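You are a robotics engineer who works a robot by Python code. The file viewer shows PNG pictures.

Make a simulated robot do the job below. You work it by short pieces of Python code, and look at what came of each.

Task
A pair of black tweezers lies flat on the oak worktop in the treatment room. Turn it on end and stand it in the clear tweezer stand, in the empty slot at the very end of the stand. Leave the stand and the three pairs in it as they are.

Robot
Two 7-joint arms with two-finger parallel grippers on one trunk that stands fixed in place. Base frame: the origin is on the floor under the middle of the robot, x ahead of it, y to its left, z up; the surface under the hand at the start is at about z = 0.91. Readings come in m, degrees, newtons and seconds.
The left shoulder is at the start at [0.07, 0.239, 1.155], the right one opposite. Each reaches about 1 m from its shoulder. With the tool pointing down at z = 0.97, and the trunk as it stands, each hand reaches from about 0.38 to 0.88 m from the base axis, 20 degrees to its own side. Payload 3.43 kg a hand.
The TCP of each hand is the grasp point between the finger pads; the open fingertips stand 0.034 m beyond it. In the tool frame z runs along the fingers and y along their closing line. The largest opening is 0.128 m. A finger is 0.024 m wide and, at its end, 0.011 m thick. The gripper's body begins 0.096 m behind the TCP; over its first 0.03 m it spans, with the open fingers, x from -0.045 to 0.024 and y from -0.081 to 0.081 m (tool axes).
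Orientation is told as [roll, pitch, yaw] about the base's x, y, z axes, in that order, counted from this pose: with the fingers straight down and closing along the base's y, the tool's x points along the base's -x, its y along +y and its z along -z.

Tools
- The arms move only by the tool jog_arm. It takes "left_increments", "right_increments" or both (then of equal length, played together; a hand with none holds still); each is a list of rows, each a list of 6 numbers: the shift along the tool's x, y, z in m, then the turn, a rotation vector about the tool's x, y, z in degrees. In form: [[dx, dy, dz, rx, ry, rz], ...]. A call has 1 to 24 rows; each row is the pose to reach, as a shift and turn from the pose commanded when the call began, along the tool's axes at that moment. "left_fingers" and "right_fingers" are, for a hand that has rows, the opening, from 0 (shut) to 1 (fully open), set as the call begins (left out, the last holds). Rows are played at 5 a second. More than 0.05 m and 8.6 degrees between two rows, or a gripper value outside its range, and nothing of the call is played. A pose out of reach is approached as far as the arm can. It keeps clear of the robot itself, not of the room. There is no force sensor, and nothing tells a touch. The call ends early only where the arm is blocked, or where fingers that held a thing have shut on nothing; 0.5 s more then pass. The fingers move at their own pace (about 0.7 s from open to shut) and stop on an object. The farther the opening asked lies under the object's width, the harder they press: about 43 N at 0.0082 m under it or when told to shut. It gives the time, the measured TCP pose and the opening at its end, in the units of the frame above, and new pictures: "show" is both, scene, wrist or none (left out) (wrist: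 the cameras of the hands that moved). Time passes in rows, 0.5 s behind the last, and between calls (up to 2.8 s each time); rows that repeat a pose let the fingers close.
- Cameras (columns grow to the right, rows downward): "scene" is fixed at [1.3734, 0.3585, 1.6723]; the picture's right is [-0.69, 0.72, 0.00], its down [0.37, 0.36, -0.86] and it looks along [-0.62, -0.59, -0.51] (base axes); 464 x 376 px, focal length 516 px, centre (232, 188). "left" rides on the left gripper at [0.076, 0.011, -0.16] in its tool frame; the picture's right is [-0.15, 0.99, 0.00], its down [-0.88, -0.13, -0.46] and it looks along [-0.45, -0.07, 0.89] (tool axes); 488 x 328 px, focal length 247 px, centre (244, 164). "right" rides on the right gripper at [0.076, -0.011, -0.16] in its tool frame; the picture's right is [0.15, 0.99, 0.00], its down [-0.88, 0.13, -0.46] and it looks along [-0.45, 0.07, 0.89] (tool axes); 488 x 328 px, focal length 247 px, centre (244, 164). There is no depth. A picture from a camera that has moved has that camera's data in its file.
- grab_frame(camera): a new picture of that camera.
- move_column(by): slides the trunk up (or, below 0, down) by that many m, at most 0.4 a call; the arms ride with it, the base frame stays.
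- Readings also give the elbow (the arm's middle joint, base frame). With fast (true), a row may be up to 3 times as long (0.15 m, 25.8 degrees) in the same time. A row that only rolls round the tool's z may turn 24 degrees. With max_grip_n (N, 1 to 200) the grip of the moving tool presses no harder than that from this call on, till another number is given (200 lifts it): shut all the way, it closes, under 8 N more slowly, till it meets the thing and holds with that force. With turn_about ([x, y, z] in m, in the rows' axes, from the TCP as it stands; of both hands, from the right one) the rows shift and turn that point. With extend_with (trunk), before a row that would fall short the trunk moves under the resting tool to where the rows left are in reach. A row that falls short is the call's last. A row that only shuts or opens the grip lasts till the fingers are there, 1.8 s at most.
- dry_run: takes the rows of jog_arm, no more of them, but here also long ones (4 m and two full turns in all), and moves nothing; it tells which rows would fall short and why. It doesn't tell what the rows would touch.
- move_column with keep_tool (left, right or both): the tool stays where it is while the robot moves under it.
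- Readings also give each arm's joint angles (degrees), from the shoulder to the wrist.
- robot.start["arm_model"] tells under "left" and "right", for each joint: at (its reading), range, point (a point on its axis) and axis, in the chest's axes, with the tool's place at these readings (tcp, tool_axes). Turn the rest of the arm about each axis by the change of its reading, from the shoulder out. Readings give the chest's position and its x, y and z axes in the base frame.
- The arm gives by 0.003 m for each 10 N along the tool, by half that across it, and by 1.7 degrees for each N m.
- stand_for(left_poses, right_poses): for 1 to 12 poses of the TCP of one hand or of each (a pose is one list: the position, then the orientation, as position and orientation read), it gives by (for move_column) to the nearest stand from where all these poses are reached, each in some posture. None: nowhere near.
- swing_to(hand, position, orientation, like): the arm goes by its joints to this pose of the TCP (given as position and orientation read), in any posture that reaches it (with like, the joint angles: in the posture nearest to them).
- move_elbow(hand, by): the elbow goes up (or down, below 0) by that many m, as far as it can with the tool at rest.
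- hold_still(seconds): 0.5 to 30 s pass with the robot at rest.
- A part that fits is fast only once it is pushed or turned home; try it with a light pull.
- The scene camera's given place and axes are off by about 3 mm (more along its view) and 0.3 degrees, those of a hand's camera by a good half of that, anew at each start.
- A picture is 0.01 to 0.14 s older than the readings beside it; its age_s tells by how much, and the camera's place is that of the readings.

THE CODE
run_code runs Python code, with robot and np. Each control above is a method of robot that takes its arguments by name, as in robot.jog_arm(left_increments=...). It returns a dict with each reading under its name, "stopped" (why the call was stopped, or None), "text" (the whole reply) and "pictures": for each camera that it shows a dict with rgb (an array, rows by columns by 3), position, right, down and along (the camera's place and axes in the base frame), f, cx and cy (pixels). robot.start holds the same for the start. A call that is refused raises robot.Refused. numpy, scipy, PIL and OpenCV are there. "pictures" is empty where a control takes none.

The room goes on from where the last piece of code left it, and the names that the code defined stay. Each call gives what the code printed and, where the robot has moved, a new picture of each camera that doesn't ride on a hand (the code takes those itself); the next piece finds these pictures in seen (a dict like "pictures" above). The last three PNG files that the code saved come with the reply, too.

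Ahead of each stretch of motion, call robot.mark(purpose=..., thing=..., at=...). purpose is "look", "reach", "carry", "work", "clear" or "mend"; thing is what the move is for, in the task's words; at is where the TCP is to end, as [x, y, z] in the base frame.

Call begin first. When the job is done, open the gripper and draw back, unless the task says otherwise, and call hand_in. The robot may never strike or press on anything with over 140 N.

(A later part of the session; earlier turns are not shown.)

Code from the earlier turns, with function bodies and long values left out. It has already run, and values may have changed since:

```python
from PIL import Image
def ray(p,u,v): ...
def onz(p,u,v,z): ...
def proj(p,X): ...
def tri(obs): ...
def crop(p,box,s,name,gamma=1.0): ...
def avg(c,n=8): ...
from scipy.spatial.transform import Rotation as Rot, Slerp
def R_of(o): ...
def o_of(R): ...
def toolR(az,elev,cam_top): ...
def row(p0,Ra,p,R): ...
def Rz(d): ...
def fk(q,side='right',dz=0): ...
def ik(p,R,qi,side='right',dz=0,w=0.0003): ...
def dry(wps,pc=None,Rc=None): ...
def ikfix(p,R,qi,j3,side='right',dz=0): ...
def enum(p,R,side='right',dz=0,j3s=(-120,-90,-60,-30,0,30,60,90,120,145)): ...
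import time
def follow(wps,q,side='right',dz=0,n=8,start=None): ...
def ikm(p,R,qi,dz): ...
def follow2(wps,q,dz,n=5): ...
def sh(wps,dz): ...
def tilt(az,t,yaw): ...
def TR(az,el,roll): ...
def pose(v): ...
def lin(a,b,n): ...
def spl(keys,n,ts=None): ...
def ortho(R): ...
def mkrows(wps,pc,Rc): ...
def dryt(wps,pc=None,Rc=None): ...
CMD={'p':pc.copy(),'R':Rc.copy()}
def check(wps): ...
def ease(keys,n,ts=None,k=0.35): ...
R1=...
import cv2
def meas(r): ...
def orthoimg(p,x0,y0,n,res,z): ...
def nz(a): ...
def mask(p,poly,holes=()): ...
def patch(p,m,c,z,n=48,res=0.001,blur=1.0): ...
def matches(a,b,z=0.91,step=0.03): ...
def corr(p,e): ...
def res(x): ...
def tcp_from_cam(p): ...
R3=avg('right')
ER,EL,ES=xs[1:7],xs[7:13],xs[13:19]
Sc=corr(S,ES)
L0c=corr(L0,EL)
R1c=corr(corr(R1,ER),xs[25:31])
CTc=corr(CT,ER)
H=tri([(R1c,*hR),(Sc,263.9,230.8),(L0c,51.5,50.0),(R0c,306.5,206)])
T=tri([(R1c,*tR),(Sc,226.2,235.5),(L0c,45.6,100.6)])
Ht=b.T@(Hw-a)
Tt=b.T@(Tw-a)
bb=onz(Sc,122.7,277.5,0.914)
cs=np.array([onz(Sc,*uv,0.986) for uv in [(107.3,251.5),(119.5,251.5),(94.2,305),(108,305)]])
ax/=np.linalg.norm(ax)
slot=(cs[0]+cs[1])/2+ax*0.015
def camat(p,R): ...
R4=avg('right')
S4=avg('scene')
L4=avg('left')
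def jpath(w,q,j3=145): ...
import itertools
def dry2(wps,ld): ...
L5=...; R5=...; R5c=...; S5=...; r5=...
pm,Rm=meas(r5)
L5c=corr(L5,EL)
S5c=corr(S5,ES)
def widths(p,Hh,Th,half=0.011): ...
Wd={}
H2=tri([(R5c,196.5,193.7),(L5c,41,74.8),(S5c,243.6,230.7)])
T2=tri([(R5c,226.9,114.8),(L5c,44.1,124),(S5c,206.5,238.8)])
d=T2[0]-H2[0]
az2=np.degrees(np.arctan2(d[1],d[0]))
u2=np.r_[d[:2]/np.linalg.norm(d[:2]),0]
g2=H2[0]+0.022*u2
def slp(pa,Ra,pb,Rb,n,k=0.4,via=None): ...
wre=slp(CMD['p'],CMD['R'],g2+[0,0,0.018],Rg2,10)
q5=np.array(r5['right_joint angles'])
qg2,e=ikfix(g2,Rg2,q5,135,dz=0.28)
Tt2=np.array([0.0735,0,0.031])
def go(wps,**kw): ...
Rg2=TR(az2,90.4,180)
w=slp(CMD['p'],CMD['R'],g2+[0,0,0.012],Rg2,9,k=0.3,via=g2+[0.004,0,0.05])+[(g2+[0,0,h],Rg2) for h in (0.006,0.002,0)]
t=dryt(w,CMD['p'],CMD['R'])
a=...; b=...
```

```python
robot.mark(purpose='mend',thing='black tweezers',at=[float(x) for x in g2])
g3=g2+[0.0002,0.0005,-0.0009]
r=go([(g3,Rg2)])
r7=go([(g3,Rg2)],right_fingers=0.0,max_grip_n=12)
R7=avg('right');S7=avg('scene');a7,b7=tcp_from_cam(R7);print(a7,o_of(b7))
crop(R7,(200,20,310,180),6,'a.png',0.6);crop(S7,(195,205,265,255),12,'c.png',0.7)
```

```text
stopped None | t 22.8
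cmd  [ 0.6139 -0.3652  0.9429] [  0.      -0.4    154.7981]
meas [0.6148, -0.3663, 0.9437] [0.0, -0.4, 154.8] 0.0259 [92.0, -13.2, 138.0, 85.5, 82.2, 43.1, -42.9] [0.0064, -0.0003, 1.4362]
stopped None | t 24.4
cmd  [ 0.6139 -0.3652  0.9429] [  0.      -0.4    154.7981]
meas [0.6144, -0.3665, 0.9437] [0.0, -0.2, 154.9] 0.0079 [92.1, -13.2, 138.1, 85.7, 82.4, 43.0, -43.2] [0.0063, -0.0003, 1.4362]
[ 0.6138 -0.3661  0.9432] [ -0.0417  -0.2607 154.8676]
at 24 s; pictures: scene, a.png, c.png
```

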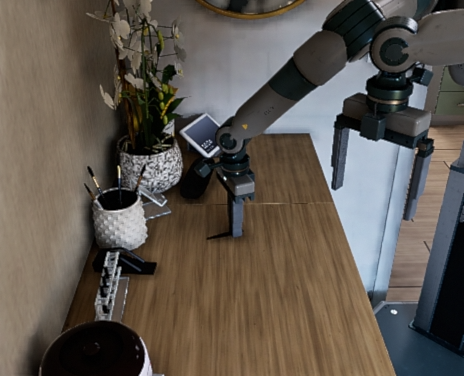

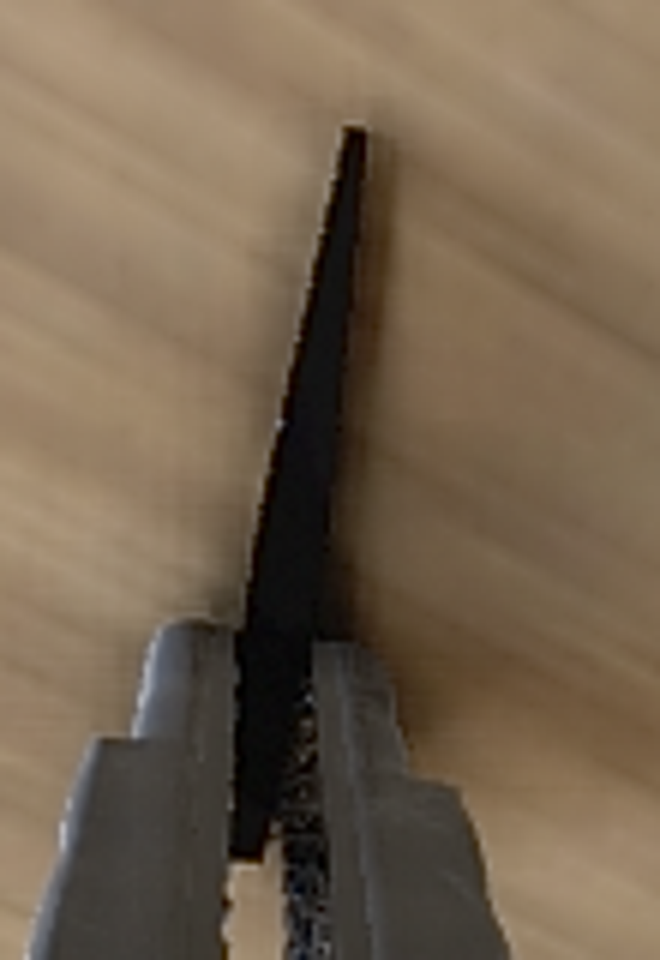

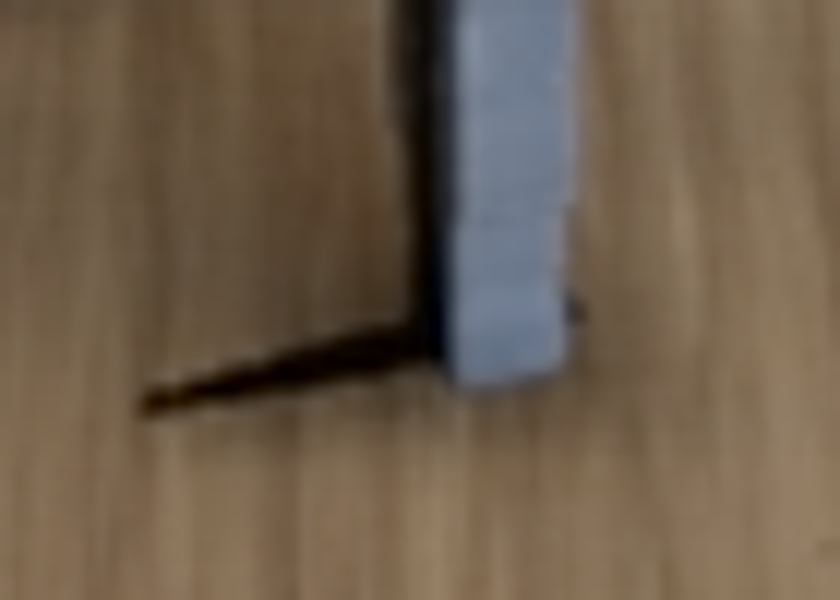

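```python
gl=g3+[0.002,-0.001,0.015]
robot.mark(purpose='mend',thing='black tweezers',at=[float(x) for x in gl])
r8=go([(g3+(gl-g3)*s,Rg2) for s in (0.25,0.7,1)])
R8=avg('right');S8=avg('scene',16)
r9=robot.hold_still(seconds=2.0);print(r9['right_grip_width'],r9['right_position'],r9['stopped'])
R9=avg('right');S9=avg('scene',16)
def strip(ps,box,s,name,gamma=0.6):
    ims=[]
    for p in ps:
        a=(255*(np.clip(p['rgb'],0,255)/255.)**gamma).astype(np.uint8);im=Image.fromarray(a).crop(box);ims.append(np.array(im.resize((im.width*s,im.height*s),Image.BICUBIC)))
    Image.fromarray(np.hstack(ims)).save(name)
strip([R7,R8,R9],(215,30,280,175),7,'a.png');strip([S7,S8,S9],(200,215,250,250),10,'b.png',0.7);strip([R3,R4],(215,15,280,160),7,'c.png')
```

```text
stopped None | t 25.6
cmd  [ 0.6159 -0.3662  0.9579] [  0.      -0.4    154.7981]
meas [0.6157, -0.3675, 0.958] [0.0, -0.4, 154.8] 0.0079 [93.4, -13.5, 137.5, 86.5, 81.6, 44.0, -42.8] [0.0068, -0.0006, 1.4362]
0.0079 [0.6156, -0.3678, 0.9578] None
at 28 s; pictures: scene, a.png, b.png, c.png
```

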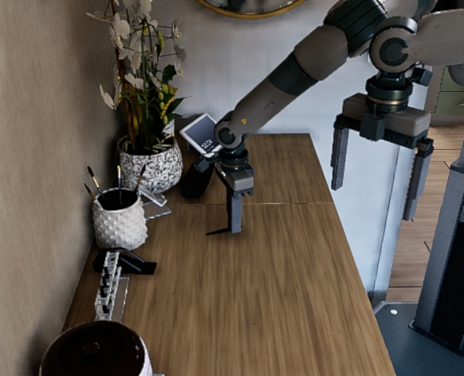

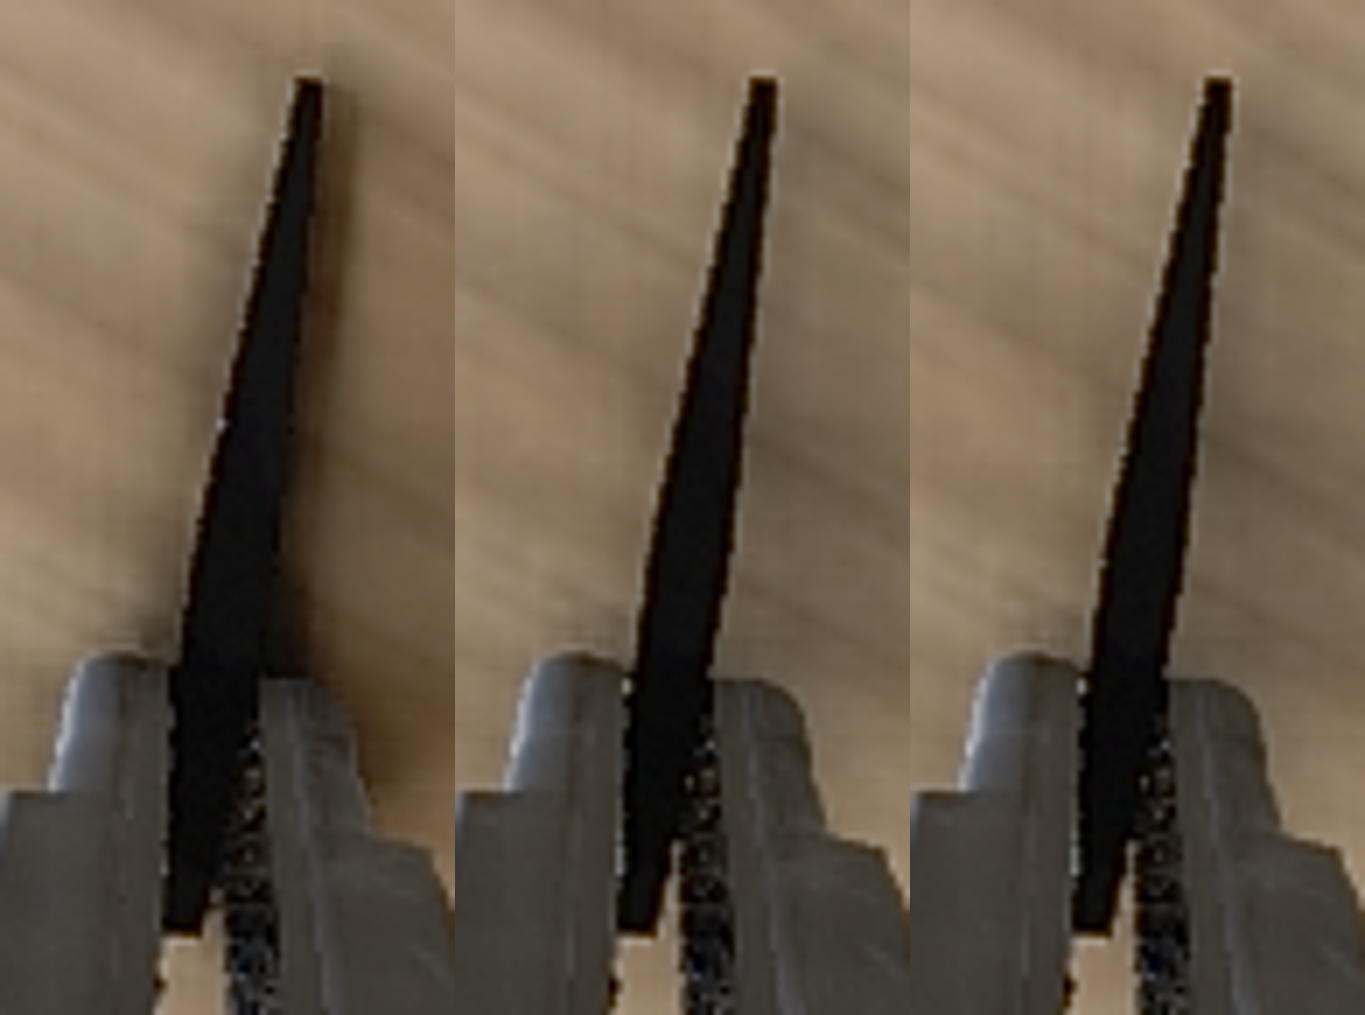

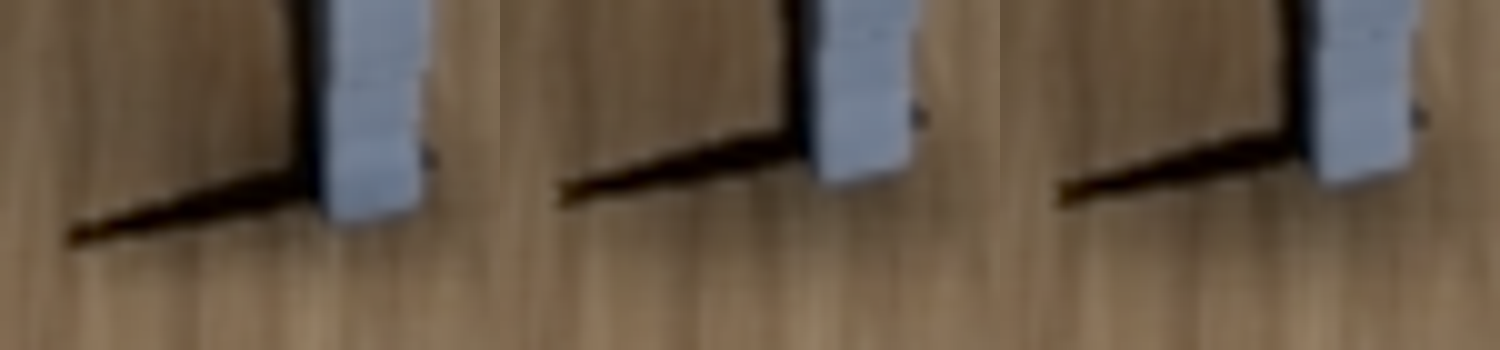

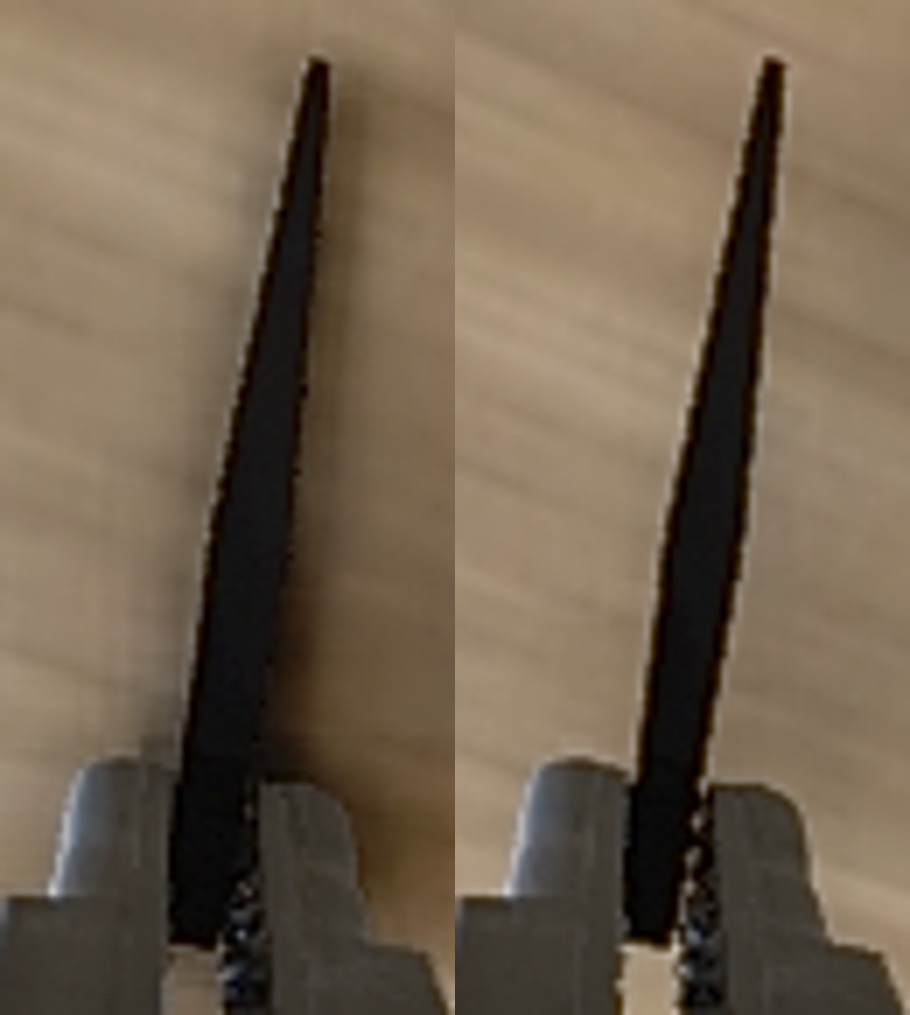

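```python
R7c=corr(R7,ER)
Hw=onz(R7c,241.3,163.4,0.9135);Tw=onz(R7c,259.1,41.0,0.9165)-[0,0,0.0027]
Ht=b7.T@(Hw-a7);Tt=b7.T@(Tw-a7);print('tool',Ht,Tt,np.linalg.norm(Ht-Tt))
a,b=tcp_from_cam(R9);print(proj(Sc,a+b@Tt),'obs',(205.8,234.6))
azp=-34;Rp=TR(azp,6,360);up=np.array([np.cos(np.radians(azp)),np.sin(np.radians(azp)),0])
pab=np.r_[slot[:2],0.997]-Rp@Tt;pin=pab+Rp[:,0]*0.07
def wr(v):
    p,R=pose(v);return [*(p-0.236*R[:,2]),*v[3:]]
def wpose(v):
    R=TR(*v[3:]);return (np.array(v[:3])+0.236*R[:,2],R)
vl=[*gl,az2,90.4,180];print(wr(vl),wr([*pab,azp,6,360]))
ok=[]
for az0,azm,elm,(azh,elh),rm in itertools.product((-50,-70),(-60,-70),(58,),((-48,26),(-42,24)),(265,280)):
    vl=[*gl,az0,90.2,180+az2-az0]
    wh=[0.70,-0.262,1.185,azh,elh,345]
    w0=np.array(wr(vl));wm=[0.665,-0.305,1.23,azm,elm,rm]
    f=lambda n:[wpose(x) for x in ease([w0,wm,wh],n,k=0.15)]
    w24=f(24)
    w2=f(17)+[wpose(x) for x in lin(wh,wr([*pab,azp,6,360]),4)]+[(pin,Rp),(pin-0.06*up+[0,0,0.03],TR(azp,15,360))]
    s=dryt(w2,CMD['p'],CMD['R']);s1=dryt(w24,CMD['p'],CMD['R'])
    print(az0,azm,azh,rm,np.round(check(w24),3),w24[-1][0],s.replace('right hand would fall short: ','').replace("the arm would meet the robot's body",'body'),'|',s1)
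for p,R in w24[::2]+[w24[-1]]: print(p,p+R@Tt)
print([proj(camat(*w24[-1]),c) for c in list(cs)+[bb]])
```

```text
tool [-0.0211  0.0012  0.0298] [ 0.0739 -0.0003  0.0291] 0.0949890044999324
[205.6746 234.3047] obs (205.8, 234.6)
[np.float64(0.617342987852552), np.float64(-0.36687536533164133), np.float64(1.1938942488464732), np.float64(-25.201886416970158), 90.4, 180] [np.float64(0.7128820596355621), np.float64(-0.28146034313825297), np.float64(1.0981783500255213), -34, 6, 360]
-50 -60 -48 265 [0.012 8.099] [ 0.8419 -0.4196  1.0815] row 15 (row 15: body; short by 0.006 m and 5.0 degrees | right hand would fall short: row 21 (row 21: the arm would meet the robot's body; short by 0.005 m and 4.0 degrees
-50 -60 -48 280 [0.012 7.426] [ 0.8419 -0.4196  1.0815] row 15 (row 15: body; short by 0.006 m and 4.0 degrees | right hand would fall short: row 21 (row 21: the arm would meet the robot's body; short by 0.005 m and 3.0 degrees
-50 -60 -42 265 [0.013 8.528] [ 0.8602 -0.4063  1.089 ] row 15 (row 15: body; short by 0.016 m and 10.0 degrees | right hand would fall short: row 21 (row 21: the arm would meet the robot's body; short by 0.012 m and 8.0 degrees
-50 -60 -42 280 [0.013 7.687] [ 0.8602 -0.4063  1.089 ] row 15 (row 15: body; short by 0.016 m and 9.0 degrees | every row is in reach
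-50 -70 -48 265 [0.015 8.669] [ 0.8419 -0.4196  1.0815] row 15, 23 (row 15: body; short by 0.008 m and 5.0 degrees | right hand would fall short: row 21 (row 21: the arm would meet the robot's body; short by 0.005 m and 3.0 degrees
-50 -70 -48 280 [0.015 7.704] [ 0.8419 -0.4196  1.0815] row 15, 23 (row 15: body; short by 0.007 m and 4.0 degrees | right hand would fall short: row 21 (row 21: the arm would meet the robot's body; short by 0.005 m and 3.0 degrees
-50 -70 -42 265 [0.017 9.142] [ 0.8602 -0.4063  1.089 ] row 15, 23 (row 15: body; short by 0.017 m and 10.0 degrees | right hand would fall short: row 21 (row 21: the arm would meet the robot's body; short by 0.015 m and 9.0 degrees
-50 -70 -42 280 [0.017 8.085] [ 0.8602 -0.4063  1.089 ] row 15, 23 (row 15: body; short by 0.018 m and 8.0 degrees | right hand would fall short: row 21 (row 21: the arm would meet the robot's body; short by 0.015 m and 7.0 degrees
-70 -60 -48 265 [0.014 8.143] [ 0.8419 -0.4196  1.0815] row 15 (row 15: body; short by 0.006 m and 6.0 degrees | right hand would fall short: row 21 (row 21: the arm would meet the robot's body; short by 0.005 m and 5.0 degrees
-70 -60 -48 280 [0.014 7.359] [ 0.8419 -0.4196  1.0815] every row is in reach | right hand would fall short: row 21 (row 21: the arm would meet the robot's body; short by 0.005 m and 4.0 degrees
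-70 -60 -42 265 [0.014 8.567] [ 0.8602 -0.4063  1.089 ] row 15, 23 (row 15: body; short by 0.015 m and 11.0 degrees | every row is in reach
-70 -60 -42 280 [0.014 7.659] [ 0.8602 -0.4063  1.089 ] row 15, 23 (row 15: joint 2 at its end (1 is at the shoulder); short by 0.014 m and 9.0 degrees | every row is in reach
-70 -70 -48 265 [0.013 8.972] [ 0.8419 -0.4196  1.0815] row 15, 23 (row 15: body; short by 0.008 m and 5.0 degrees | right hand would fall short: row 21 (row 21: the arm would meet the robot's body; short by 0.005 m and 4.0 degrees
-70 -70 -48 280 [0.013 7.68 ] [ 0.8419 -0.4196  1.0815] row 15, 23 (row 15: body; short by 0.009 m and 4.0 degrees | right hand would fall short: row 21 (row 21: the arm would meet the robot's body; short by 0.006 m and 3.0 degrees
-70 -70 -42 265 [0.015 9.458] [ 0.8602 -0.4063  1.089 ] row 15 (row 15: body; short by 0.017 m and 11.0 degrees | right hand would fall short: row 21 (row 21: the arm would meet the robot's body; short by 0.015 m and 9.0 degrees
-70 -70 -42 280 [0.015 8.135] [ 0.8602 -0.4063  1.089 ] row 15 (row 15: body; short by 0.018 m and 8.0 degrees | right hand would fall short: row 21 (row 21: the arm would meet the robot's body; short by 0.015 m and 8.0 degrees
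[ 0.6229 -0.3698  0.9633] [ 0.6921 -0.3976  0.9359]
[ 0.6372 -0.3774  0.974 ] [ 0.71   -0.3979  0.9498]
[ 0.6521 -0.3859  0.9851] [ 0.7274 -0.398   0.963 ]
[ 0.6677 -0.3955  0.9969] [ 0.744  -0.398   0.9752]
[ 0.6838 -0.4059  1.0096] [ 0.7592 -0.3984  0.9859]
[ 0.7   -0.417  1.023] [ 0.7722 -0.4001  0.9946]
[ 0.7162 -0.4276  1.0366] [ 0.7828 -0.403   1.0011]
[ 0.7374 -0.4349  1.0493] [ 0.7951 -0.4033  1.0047]
[ 0.7634 -0.4372  1.0604] [ 0.8096 -0.4017  1.0064]
[ 0.7919 -0.4341  1.0701] [ 0.8258 -0.3992  1.0074]
[ 0.8204 -0.426   1.0784] [ 0.8432 -0.3962  1.0085]
[ 0.8474 -0.4138  1.0857] [ 0.8615 -0.3927  1.0104]
[ 0.8602 -0.4063  1.089 ] [ 0.871  -0.3906  1.0119]
[array([249.7417,  48.2183]), array([251.3057,  35.948 ]), array([417.0076,  28.3259]), array([438.8618,  13.4718]), array([242.4088, -48.4119])]
at 28 s; pictures: scene
```

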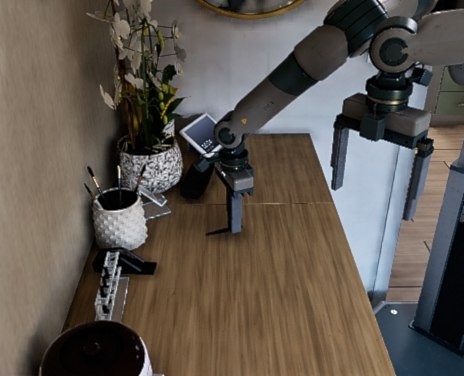

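```python
def short(s): return s.replace('right hand would fall short: ','').replace("the arm would meet the robot's body",'body').replace(' (1 is at the shoulder)','')
azp=-31;Rp=TR(azp,6,360);up=np.array([np.cos(np.radians(azp)),np.sin(np.radians(azp)),0])
pab=np.r_[slot[:2],0.997]-Rp@Tt;pin=pab+Rp[:,0]*0.07
cands={}
for azm,(wh3,azh),rl in itertools.product((-35,-48,-58),(([0.70,-0.305,1.20],-30),([0.705,-0.29,1.20],-34),([0.70,-0.32,1.20],-25)),(345,)):
    az0=azm-5;vl=[*gl,az0,90.2,180+az2-az0]
    wh=[*wh3,azh,27,rl]
    w0=np.array(wr(vl));wm=[0.672,-0.325,1.23,azm,58,280]
    f=lambda n:[wpose(x) for x in ease([w0,wm,wh],n,k=0.15)]
    w24=f(24);cands[(azm,azh)]=(w24,wh)
    w2=f(17)+[wpose(x) for x in lin(wh,wr([*pab,azp,6,360]),4)]+[(pin,Rp),(pin-0.06*up+[0,0,0.03],TR(azp,15,360))]
    s=dryt(w2,CMD['p'],CMD['R']);s1=dryt(w24,CMD['p'],CMD['R'])
    J=jpath(w24,np.array(r9['right_joint angles']),135)
    print(azm,azh,np.round(check(w24),3),w24[-1][0],'miny',round(min((p+R[:,2]*.034)[1] for p,R in w24),3),'minj6',round(np.abs(J[:,5]).min()),short(s),'|',short(s1))
```

```text
-35 -30 [0.016 8.389] [ 0.8821 -0.4101  1.0929] miny -0.425 minj6 2 row 12, 13, 14, 15, 16, 17, 18, 19, 20, 21, 22, 23 (row 12: body; short by 0.006 m and 4.0 degrees | row 17, 18, 19, 20, 21, 22, 23, 24 (row 17: body; short by 0.008 m and 4.0 degrees
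-35 -34 [0.016 8.321] [ 0.8793 -0.4076  1.0929] miny -0.425 minj6 3 row 12, 13, 14, 15, 16, 17, 18, 19, 20, 21, 22, 23 (row 12: body; short by 0.003 m and 2.0 degrees | row 17, 18, 19, 20, 21, 22, 23, 24 (row 17: body; short by 0.004 m and 2.0 degrees
-35 -25 [0.016 8.48 ] [ 0.8906 -0.4089  1.0929] miny -0.425 minj6 10 row 12, 13, 14, 15, 16, 17, 18, 19, 20, 21, 22, 23 (row 12: body; short by 0.007 m and 4.0 degrees | row 17, 18, 19, 20, 21, 22, 23, 24 (row 17: body; short by 0.008 m and 4.0 degrees
-48 -30 [0.015 7.894] [ 0.8821 -0.4101  1.0929] miny -0.444 minj6 3 row 22, 23 (row 22: joint 7 at its end; short by 0.034 m and 0.0 degrees | every row is in reach
-48 -34 [0.015 7.809] [ 0.8793 -0.4076  1.0929] miny -0.441 minj6 1 row 22, 23 (row 22: joint 7 at its end; short by 0.024 m and 1.0 degrees | every row is in reach
-48 -25 [0.015 8.068] [ 0.8906 -0.4089  1.0929] miny -0.448 minj6 4 row 13, 14, 15, 16, 17, 18, 19, 20, 21, 22, 23 (row 13: body; short by 0.003 m and 2.0 degrees | row 19, 20, 21, 22, 23, 24 (row 19: body; short by 0.01 m and 6.0 degrees
-58 -30 [0.014 8.132] [ 0.8821 -0.4101  1.0929] miny -0.461 minj6 1 row 22, 23 (row 22: joint 7 at its end; short by 0.034 m and 0.0 degrees | every row is in reach
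-58 -34 [0.014 7.894] [ 0.8793 -0.4076  1.0929] miny -0.459 minj6 2 row 22, 23 (row 22: joint 7 at its end; short by 0.035 m and 0.0 degrees | every row is in reach
-58 -25 [0.015 8.435] [ 0.8906 -0.4089  1.0929] miny -0.466 minj6 2 row 22, 23 (row 22: joint 7 at its end; short by 0.023 m and 1.0 degrees | every row is in reach
at 28 s; pictures: scene
```

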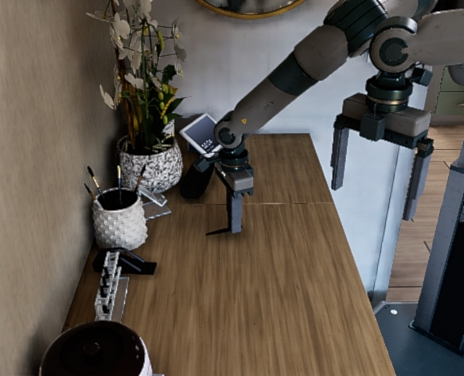

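```python
rng=np.random.default_rng(1)
azp=-34;Rp=TR(azp,6,360);up=np.array([np.cos(np.radians(azp)),np.sin(np.radians(azp)),0])
pab=np.r_[slot[:2],0.997]-Rp@Tt;pin=pab+Rp[:,0]*0.07
def build(x,n):
    wx,wy,wz,azm,elm,hx,hy,azh,elh,rm=x
    az0=azm;vl=[*gl,az0,90.2,180+az2-az0];wh=[hx,hy,1.088+0.236*np.sin(np.radians(elh)),azh,elh,345]
    return [wpose(v) for v in ease([wr(vl),[wx,wy,wz,azm,elm,rm],wh],n,k=0.15)],wh
t=time.time();good=[]
while time.time()-t<50:
    x=[rng.uniform(.655,.70),rng.uniform(-.315,-.275),1.225,rng.uniform(-72,-56),rng.uniform(50,60),rng.uniform(.71,.745),rng.uniform(-.285,-.235),rng.uniform(-56,-40),rng.uniform(23,28),280]
    w24,wh=build(x,24)
    tipw=w24[-1][0]+w24[-1][1]@Tt
    if min((p+R[:,2]*.034)[1] for p,R in w24)<-0.458 or (tipw-slot)@[0.73,-0.68,0]>-0.02 or check(w24)[1]>8.5: continue
    w2=build(x,17)[0]+[wpose(v) for v in lin(wh,wr([*pab,azp,6,360]),4)]+[(pin,Rp),(pin-0.06*up+[0,0,0.03],TR(azp,15,360))]
    s=dryt(w2,CMD['p'],CMD['R']);s1=dryt(w24,CMD['p'],CMD['R']) if ('every' in s or 'row 23 (' in s) else ''
    print(np.round(x,3).tolist(),short(s)[:70],'|',short(s1)[:30])
    if 'every' in s1: good.append(x)
```

```text
.826, 26.765, 280.0] row 23 (row 23: body; short by 0.039 m and 8.0 degrees | every row is in reach
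[0.662, -0.282, 1.225, -61.067, 57.871, 0.717, -0.245, -52.939, 23.408, 280.0] row 14, 23 (row 14: body; short by 0.007 m and 4.0 degrees | 
[0.693, -0.281, 1.225, -57.975, 54.719, 0.72, -0.285, -45.668, 26.6, 280.0] every row is in reach | every row is in reach
[0.693, -0.304, 1.225, -68.557, 56.393, 0.738, -0.237, -53.592, 25.411, 280.0] row 23 (row 23: body; short by 0.042 m and 8.0 degrees | row 24 (row 24: body; short by
[0.695, -0.298, 1.225, -62.568, 50.245, 0.734, -0.239, -42.771, 27.428, 280.0] row 17, 23 (row 17: body; short by 0.015 m and 7.0 degrees | 
[0.66, -0.29, 1.225, -65.913, 57.253, 0.733, -0.263, -42.123, 26.161, 280.0] row 23 (row 23: body; short by 0.039 m and 8.0 degrees | every row is in reach
[0.667, -0.284, 1.225, -60.834, 51.287, 0.723, -0.264, -45.36, 25.28, 280.0] row 14, 23 (row 14: body; short by 0.007 m and 4.0 degrees | 
[0.668, -0.302, 1.225, -66.991, 55.767, 0.744, -0.246, -43.342, 26.796, 280.0] row 23 (row 23: body; short by 0.039 m and 8.0 degrees | every row is in reach
[0.682, -0.278, 1.225, -60.966, 55.004, 0.713, -0.261, -52.595, 23.663, 280.0] row 14, 23 (row 14: body; short by 0.004 m and 3.0 degrees | 
[0.678, -0.284, 1.225, -67.28, 57.688, 0.728, -0.278, -40.561, 25.008, 280.0] every row is in reach | every row is in reach
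[0.668, -0.281, 1.225, -70.009, 57.336, 0.717, -0.265, -52.29, 27.206, 280.0] row 18 (row 18: body; short by 0.018 m and 9.0 degrees | 
[0.673, -0.276, 1.225, -61.996, 56.936, 0.728, -0.27, -49.671, 27.705, 280.0] row 19 (row 19: body; short by 0.013 m and 9.0 degrees | 
[0.664, -0.275, 1.225, -59.867, 53.598, 0.732, -0.266, -49.896, 25.519, 280.0] row 23 (row 23: body; short by 0.042 m and 8.0 degrees | every row is in reach
[0.656, -0.295, 1.225, -56.454, 52.855, 0.736, -0.263, -52.652, 27.525, 280.0] row 23 (row 23: body; short by 0.04 m and 8.0 degrees | every row is in reach
[0.656, -0.303, 1.225, -56.016, 52.621, 0.74, -0.255, -43.103, 26.152, 280.0] row 23 (row 23: body; short by 0.04 m and 8.0 degrees | every row is in reach
[0.68, -0.299, 1.225, -59.334, 56.051, 0.74, -0.248, -46.371, 24.438, 280.0] row 23 (row 23: body; short by 0.041 m and 8.0 degrees | every row is in reach
[0.69, -0.305, 1.225, -70.797, 59.629, 0.729, -0.246, -47.532, 26.058, 280.0] row 16, 23 (row 16: body; short by 0.018 m and 9.0 degrees | 
[0.657, -0.308, 1.225, -61.205, 55.706, 0.716, -0.237, -53.53, 25.552, 280.0] row 23 (row 23: body; short by 0.019 m and 3.0 degrees | row 20 (row 20: body; short by
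[0.675, -0.277, 1.225, -56.734, 57.965, 0.734, -0.243, -40.98, 23.113, 280.0] row 14, 23 (row 14: body; short by 0.005 m and 2.0 degrees | 
[0.688, -0.289, 1.225, -62.296, 50.34, 0.725, -0.251, -53.498, 24.928, 280.0] row 19 (row 19: body; short by 0.015 m and 9.0 degrees | 
[0.67, -0.28, 1.225, -65.3, 50.82, 0.742, -0.254, -54.133, 23.566, 280.0] row 23 (row 23: body; short by 0.042 m and 8.0 degrees | every row is in reach
[0.676, -0.311, 1.225, -61.892, 56.164, 0.711, -0.245, -43.411, 27.577, 280.0] row 15, 23 (row 15: body; short by 0.007 m and 4.0 degrees | 
[0.685, -0.287, 1.225, -69.38, 50.239, 0.712, -0.237, -45.668, 27.735, 280.0] row 23 (row 23: body; short by 0.022 m and 3.0 degrees | row 20 (row 20: body; short by
[0.689, -0.31, 1.225, -59.098, 58.313, 0.716, -0.254, -52.852, 24.217, 280.0] row 23 (row 23: body; short by 0.03 m and 4.0 degrees | row 20 (row 20: body; short by
[0.677, -0.294, 1.225, -64.335, 55.411, 0.717, -0.246, -51.554, 27.563, 280.0] row 23 (row 23: body; short by 0.029 m and 4.0 degrees | row 21 (row 21: body; short by
[0.692, -0.313, 1.225, -58.758, 58.127, 0.742, -0.252, -53.43, 25.21, 280.0] row 23 (row 23: body; short by 0.039 m and 8.0 degrees | every row is in reach
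[0.675, -0.29, 1.225, -65.902, 56.757, 0.717, -0.267, -47.307, 25.138, 280.0] row 15, 23 (row 15: body; short by 0.007 m and 4.0 degrees | 
[0.661, -0.276, 1.225, -60.939, 58.33, 0.723, -0.238, -43.001, 27.898, 280.0] row 23 (row 23: body; short by 0.029 m and 4.0 degrees | row 20 (row 20: body; short by
[0.672, -0.276, 1.225, -65.504, 52.998, 0.738, -0.262, -51.629, 24.432, 280.0] row 23 (row 23: body; short by 0.04 m and 8.0 degrees | every row is in reach
[0.7, -0.286, 1.225, -58.111, 50.495, 0.734, -0.263, -49.337, 26.541, 280.0] row 23 (row 23: body; short by 0.038 m and 8.0 degrees | every row is in reach
[0.661, -0.293, 1.225, -62.822, 51.316, 0.735, -0.257, -49.229, 27.587, 280.0] row 23 (row 23: body; short by 0.04 m and 8.0 degrees | every row is in reach
[0.694, -0.306, 1.225, -69.335, 59.155, 0.716, -0.247, -51.0, 24.806, 280.0] row 23 (row 23: body; short by 0.04 m and 8.0 degrees | row 20 (row 20: body; short by
[0.667, -0.286, 1.225, -56.572, 57.628, 0.735, -0.249, -43.116, 24.356, 280.0] row 15, 23 (row 15: body; short by 0.017 m and 8.0 degrees | 
[0.669, -0.294, 1.225, -66.191, 58.826, 0.717, -0.257, -43.555, 27.648, 280.0] row 16 (row 16: body; short by 0.019 m and 9.0 degrees | 
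[0.687, -0.302, 1.225, -60.902, 55.386, 0.741, -0.248, -49.473, 25.425, 280.0] row 18 (row 18: body; short by 0.009 m and 6.0 degrees | 
[0.676, -0.28, 1.225, -69.791, 54.242, 0.729, -0.263, -46.432, 25.494, 280.0] row 18 (row 18: body; short by 0.005 m and 4.0 degrees | 
[0.698, -0.275, 1.225, -71.32, 58.265, 0.743, -0.24, -44.561, 26.378, 280.0] row 18, 23 (row 18: body; short by 0.009 m and 6.0 degrees | 
[0.687, -0.292, 1.225, -59.385, 55.019, 0.718, -0.28, -41.468, 26.774, 280.0] row 19, 21, 22, 23 (row 19: body; short by 0.009 m and 7.0 degrees | 
[0.677, -0.307, 1.225, -65.05, 58.709, 0.723, -0.26, -41.116, 24.164, 280.0] row 15 (row 15: body; short by 0.01 m and 5.0 degrees | 
[0.688, -0.296, 1.225, -59.402, 53.597, 0.729, -0.267, -42.142, 27.574, 280.0] row 23 (row 23: body; short by 0.01 m and 1.0 degrees | every row is in reach
[0.683, -0.276, 1.225, -60.287, 58.304, 0.741, -0.271, -40.213, 24.952, 280.0] every row is in reach | every row is in reach
[0.684, -0.3, 1.225, -63.0, 59.058, 0.74, -0.239, -41.039, 25.949, 280.0] row 15, 23 (row 15: body; short by 0.022 m and 10.0 degrees | 
[0.666, -0.281, 1.225, -60.612, 52.009, 0.732, -0.244, -41.074, 23.811, 280.0] row 13, 23 (row 13: body; short by 0.006 m and 3.0 degrees | 
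[0.661, -0.296, 1.225, -66.27, 55.44, 0.731, -0.253, -49.082, 27.435, 280.0] row 18 (row 18: body; short by 0.007 m and 4.0 degrees | 
[0.693, -0.278, 1.225, -64.866, 57.301, 0.725, -0.271, -45.57, 27.73, 280.0] row 18 (row 18: body; short by 0.007 m and 4.0 degrees | 
[0.691, -0.304, 1.225, -68.35, 57.716, 0.735, -0.242, -53.658, 27.308, 280.0] row 18, 23 (row 18: body; short by 0.012 m and 7.0 degrees | 
[0.676, -0.287, 1.225, -58.198, 53.907, 0.735, -0.247, -54.751, 23.691, 280.0] row 14, 23 (row 14: body; short by 0.009 m and 6.0 degrees | 
[0.661, -0.291, 1.225, -58.895, 51.936, 0.742, -0.236, -44.614, 27.36, 280.0] every row is in reach | every row is in reach
[0.667, -0.288, 1.225, -57.182, 50.447, 0.739, -0.273, -43.182, 26.212, 280.0] row 23 (row 23: body; short by 0.038 m and 8.0 degrees | every row is in reach
[0.691, -0.299, 1.225, -64.797, 59.243, 0.712, -0.277, -40.435, 27.566, 280.0] row 18, 21, 22, 23 (row 18: body; short by 0.005 m and 3.0 degrees | 
[0.69, -0.311, 1.225, -56.865, 56.746, 0.712, -0.243, -40.45, 27.189, 280.0] every row is in reach | row 22 (row 22: body; short by
[0.655, -0.296, 1.225, -62.573, 58.88, 0.728, -0.281, -41.064, 27.759, 280.0] row 23 (row 23: body; short by 0.032 m and 4.0 degrees | every row is in reach
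[0.66, -0.286, 1.225, -66.541, 50.39, 0.715, -0.245, -46.306, 24.075, 280.0] row 23 (row 23: body; short by 0.023 m and 3.0 degrees | row 18 (row 18: body; short by
[0.686, -0.31, 1.225, -61.229, 56.55, 0.71, -0.259, -44.379, 26.793, 280.0] row 16 (row 16: body; short by 0.014 m and 9.0 degrees | 
[0.672, -0.287, 1.225, -58.363, 51.51, 0.717, -0.253, -51.751, 23.963, 280.0] row 14, 23 (row 14: body; short by 0.011 m and 8.0 degrees |
at 28 s; pictures: scene
```

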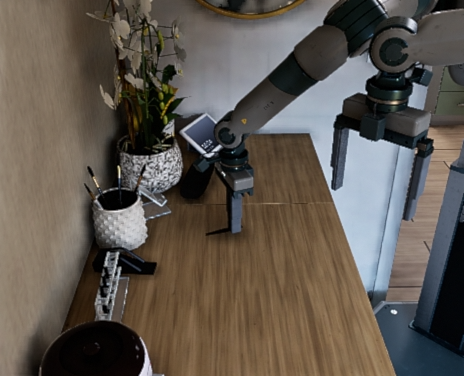

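```python
x=[0.682,-0.286,1.225,-62,56,0.735,-0.265,-43,27,280]
w,wh=build(x,24)
t=dryt(w,CMD['p'],CMD['R']);c=check(w);print(c,t,w[-1][0],w[-1][0]+w[-1][1]@Tt,[np.round(proj(camat(*w[-1]),c_)) for c_ in cs])
if 'every row' in t and c[1]<8.55:
    robot.mark(purpose='carry',thing='black tweezers',at=[float(v) for v in pin])
    r10=go(w)
    R10=avg('right');S10=avg('scene');L10=avg('left');a,b=tcp_from_cam(R10);print(a,o_of(b))
    R10c=corr(R10,ER);print([proj(R10c,c) for c in cs])
    crop(R10,(0,0,488,328),2,'a.png',0.8);crop(R10,(230,0,480,110),6,'b.png',0.8)
```

```text
[np.float64(0.014176044745052047), np.float64(7.485303821648456)] every row is in reach [ 0.8888 -0.4084  1.088 ] [ 0.8968 -0.3902  1.0111] [array([232.,  47.]), array([230.,  32.]), array([413.,  24.]), array([436.,   5.])]
stopped None | t 33.7
cmd  [ 0.8888 -0.4084  1.088 ] [ 26.9288 -59.3892 -73.5495]
meas [0.8873, -0.4093, 1.0894] [26.9, -59.7, -73.3] 0.0079 [77.7, -22.6, 107.3, 59.1, 24.8, 4.7, -98.9] [0.0071, -0.0002, 1.4357]
[ 0.8885 -0.4101  1.0892] [ 27.058  -59.4198 -73.4325]
[array([232.6545,  44.9087]), array([231.5301,  29.5129]), array([414.2867,  22.0042]), array([437.4325,   3.1148])]
at 34 s; pictures: scene, a.png, b.png
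```

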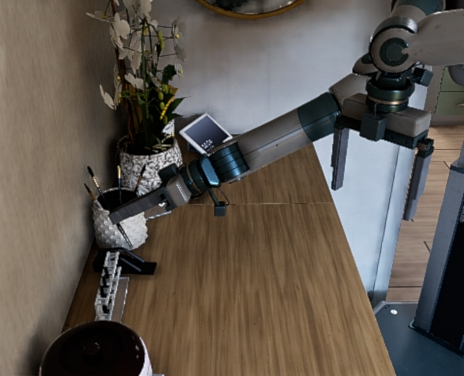

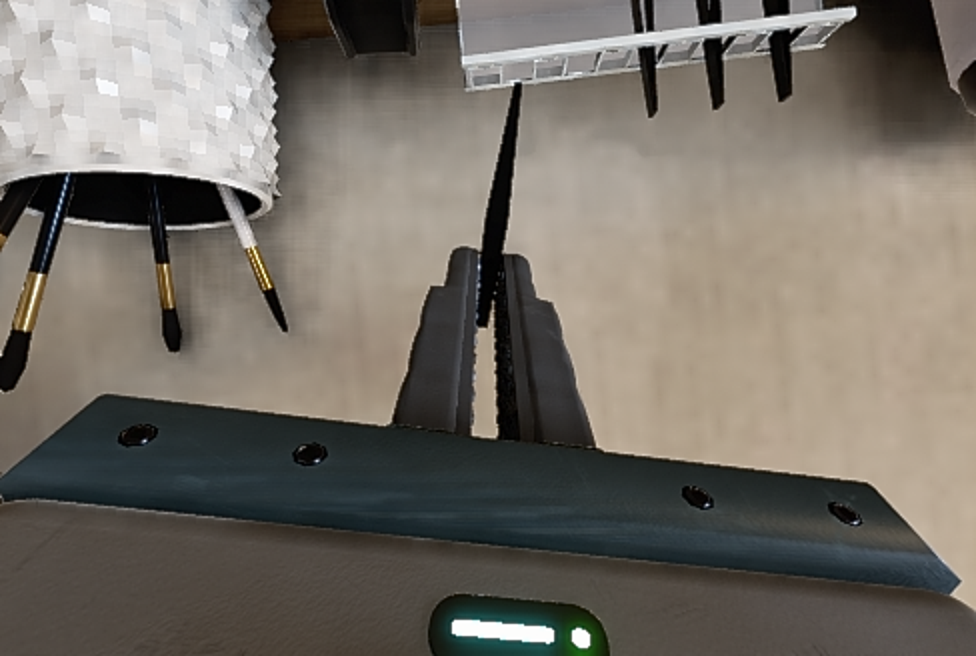

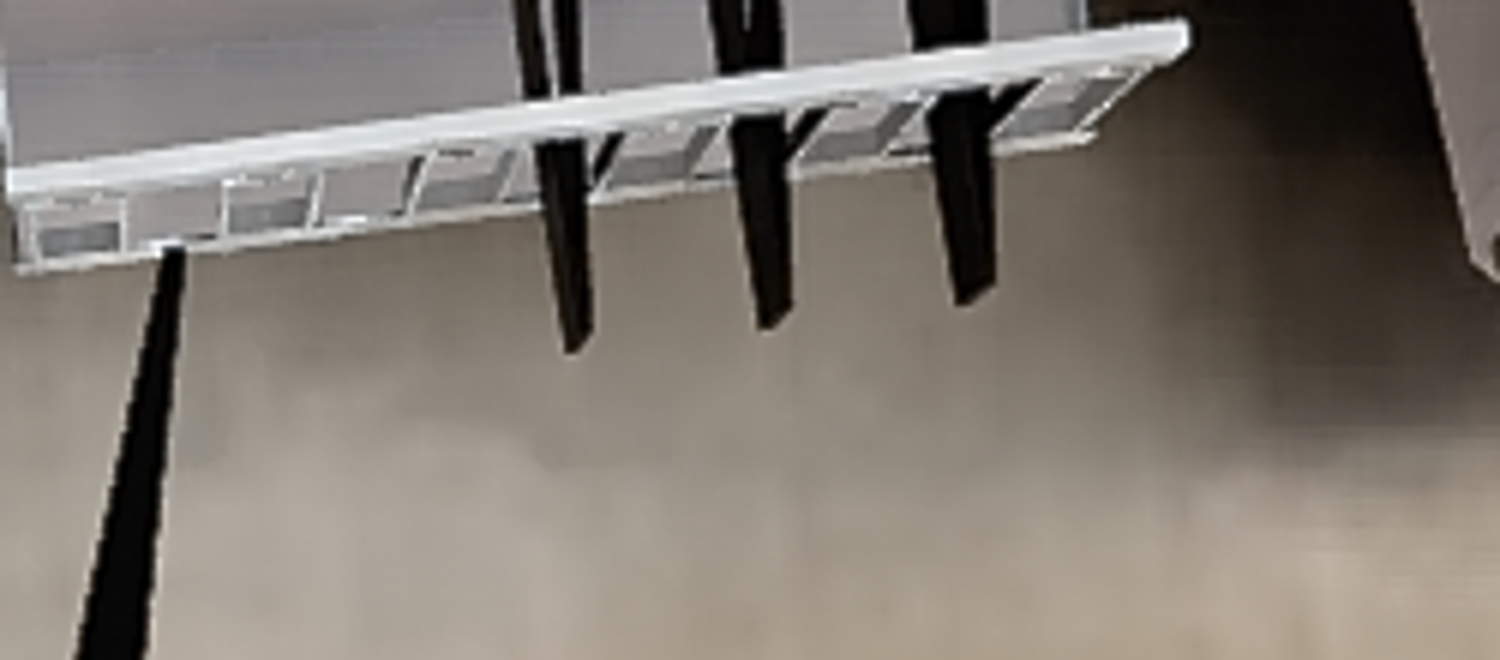

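```python
R10=avg('right',24);R10c=corr(R10,ER)
def cropc(p,box,s,name,lo,hi,flip=False):
    a=np.clip((p['rgb']-lo)/(hi-lo),0,1)*255;im=Image.fromarray(a.astype(np.uint8)).crop(box);im=im.resize((im.width*s,im.height*s),Image.BICUBIC)
    im.save(name)
cropc(R10,(222,0,322,56),15,'a.png',70,230)
cropc(R10,(340,0,440,62),14,'b.png',30,230)
def plane(p,o,ex,ey,n,res):
    I,J=np.meshgrid(np.arange(n[0])+.5,np.arange(n[1])+.5);D=o+I[...,None]*res*ex+J[...,None]*res*ey-p['position']
    zz=D@p['along'];u=p['cx']+p['f']*(D@p['right'])/zz-0.5;v=p['cy']+p['f']*(D@p['down'])/zz-0.5
    return cv2.remap(p['rgb'].astype(np.float32),u.astype(np.float32),v.astype(np.float32),cv2.INTER_CUBIC)
nw=np.array([ax[1],-ax[0],0]);O=(cs[0]+cs[1])/2
ims=[plane(p,O-0.01*ax+0.025*nw,ax,-nw,(1440,400),0.000125) for p in (R10c,Sc)]
Image.fromarray(np.clip((np.vstack(ims)-40)*1.35,0,255).astype(np.uint8)).save('c.png')
print(O,ax,nw,R10c['position'])
```

```text
[ 0.9146 -0.4358  0.986 ] [0.6821 0.7312 0.    ] [ 0.7312 -0.6821  0.    ] [ 0.7656 -0.2841  1.0939]
at 34 s; pictures: a.png, b.png, c.png
```

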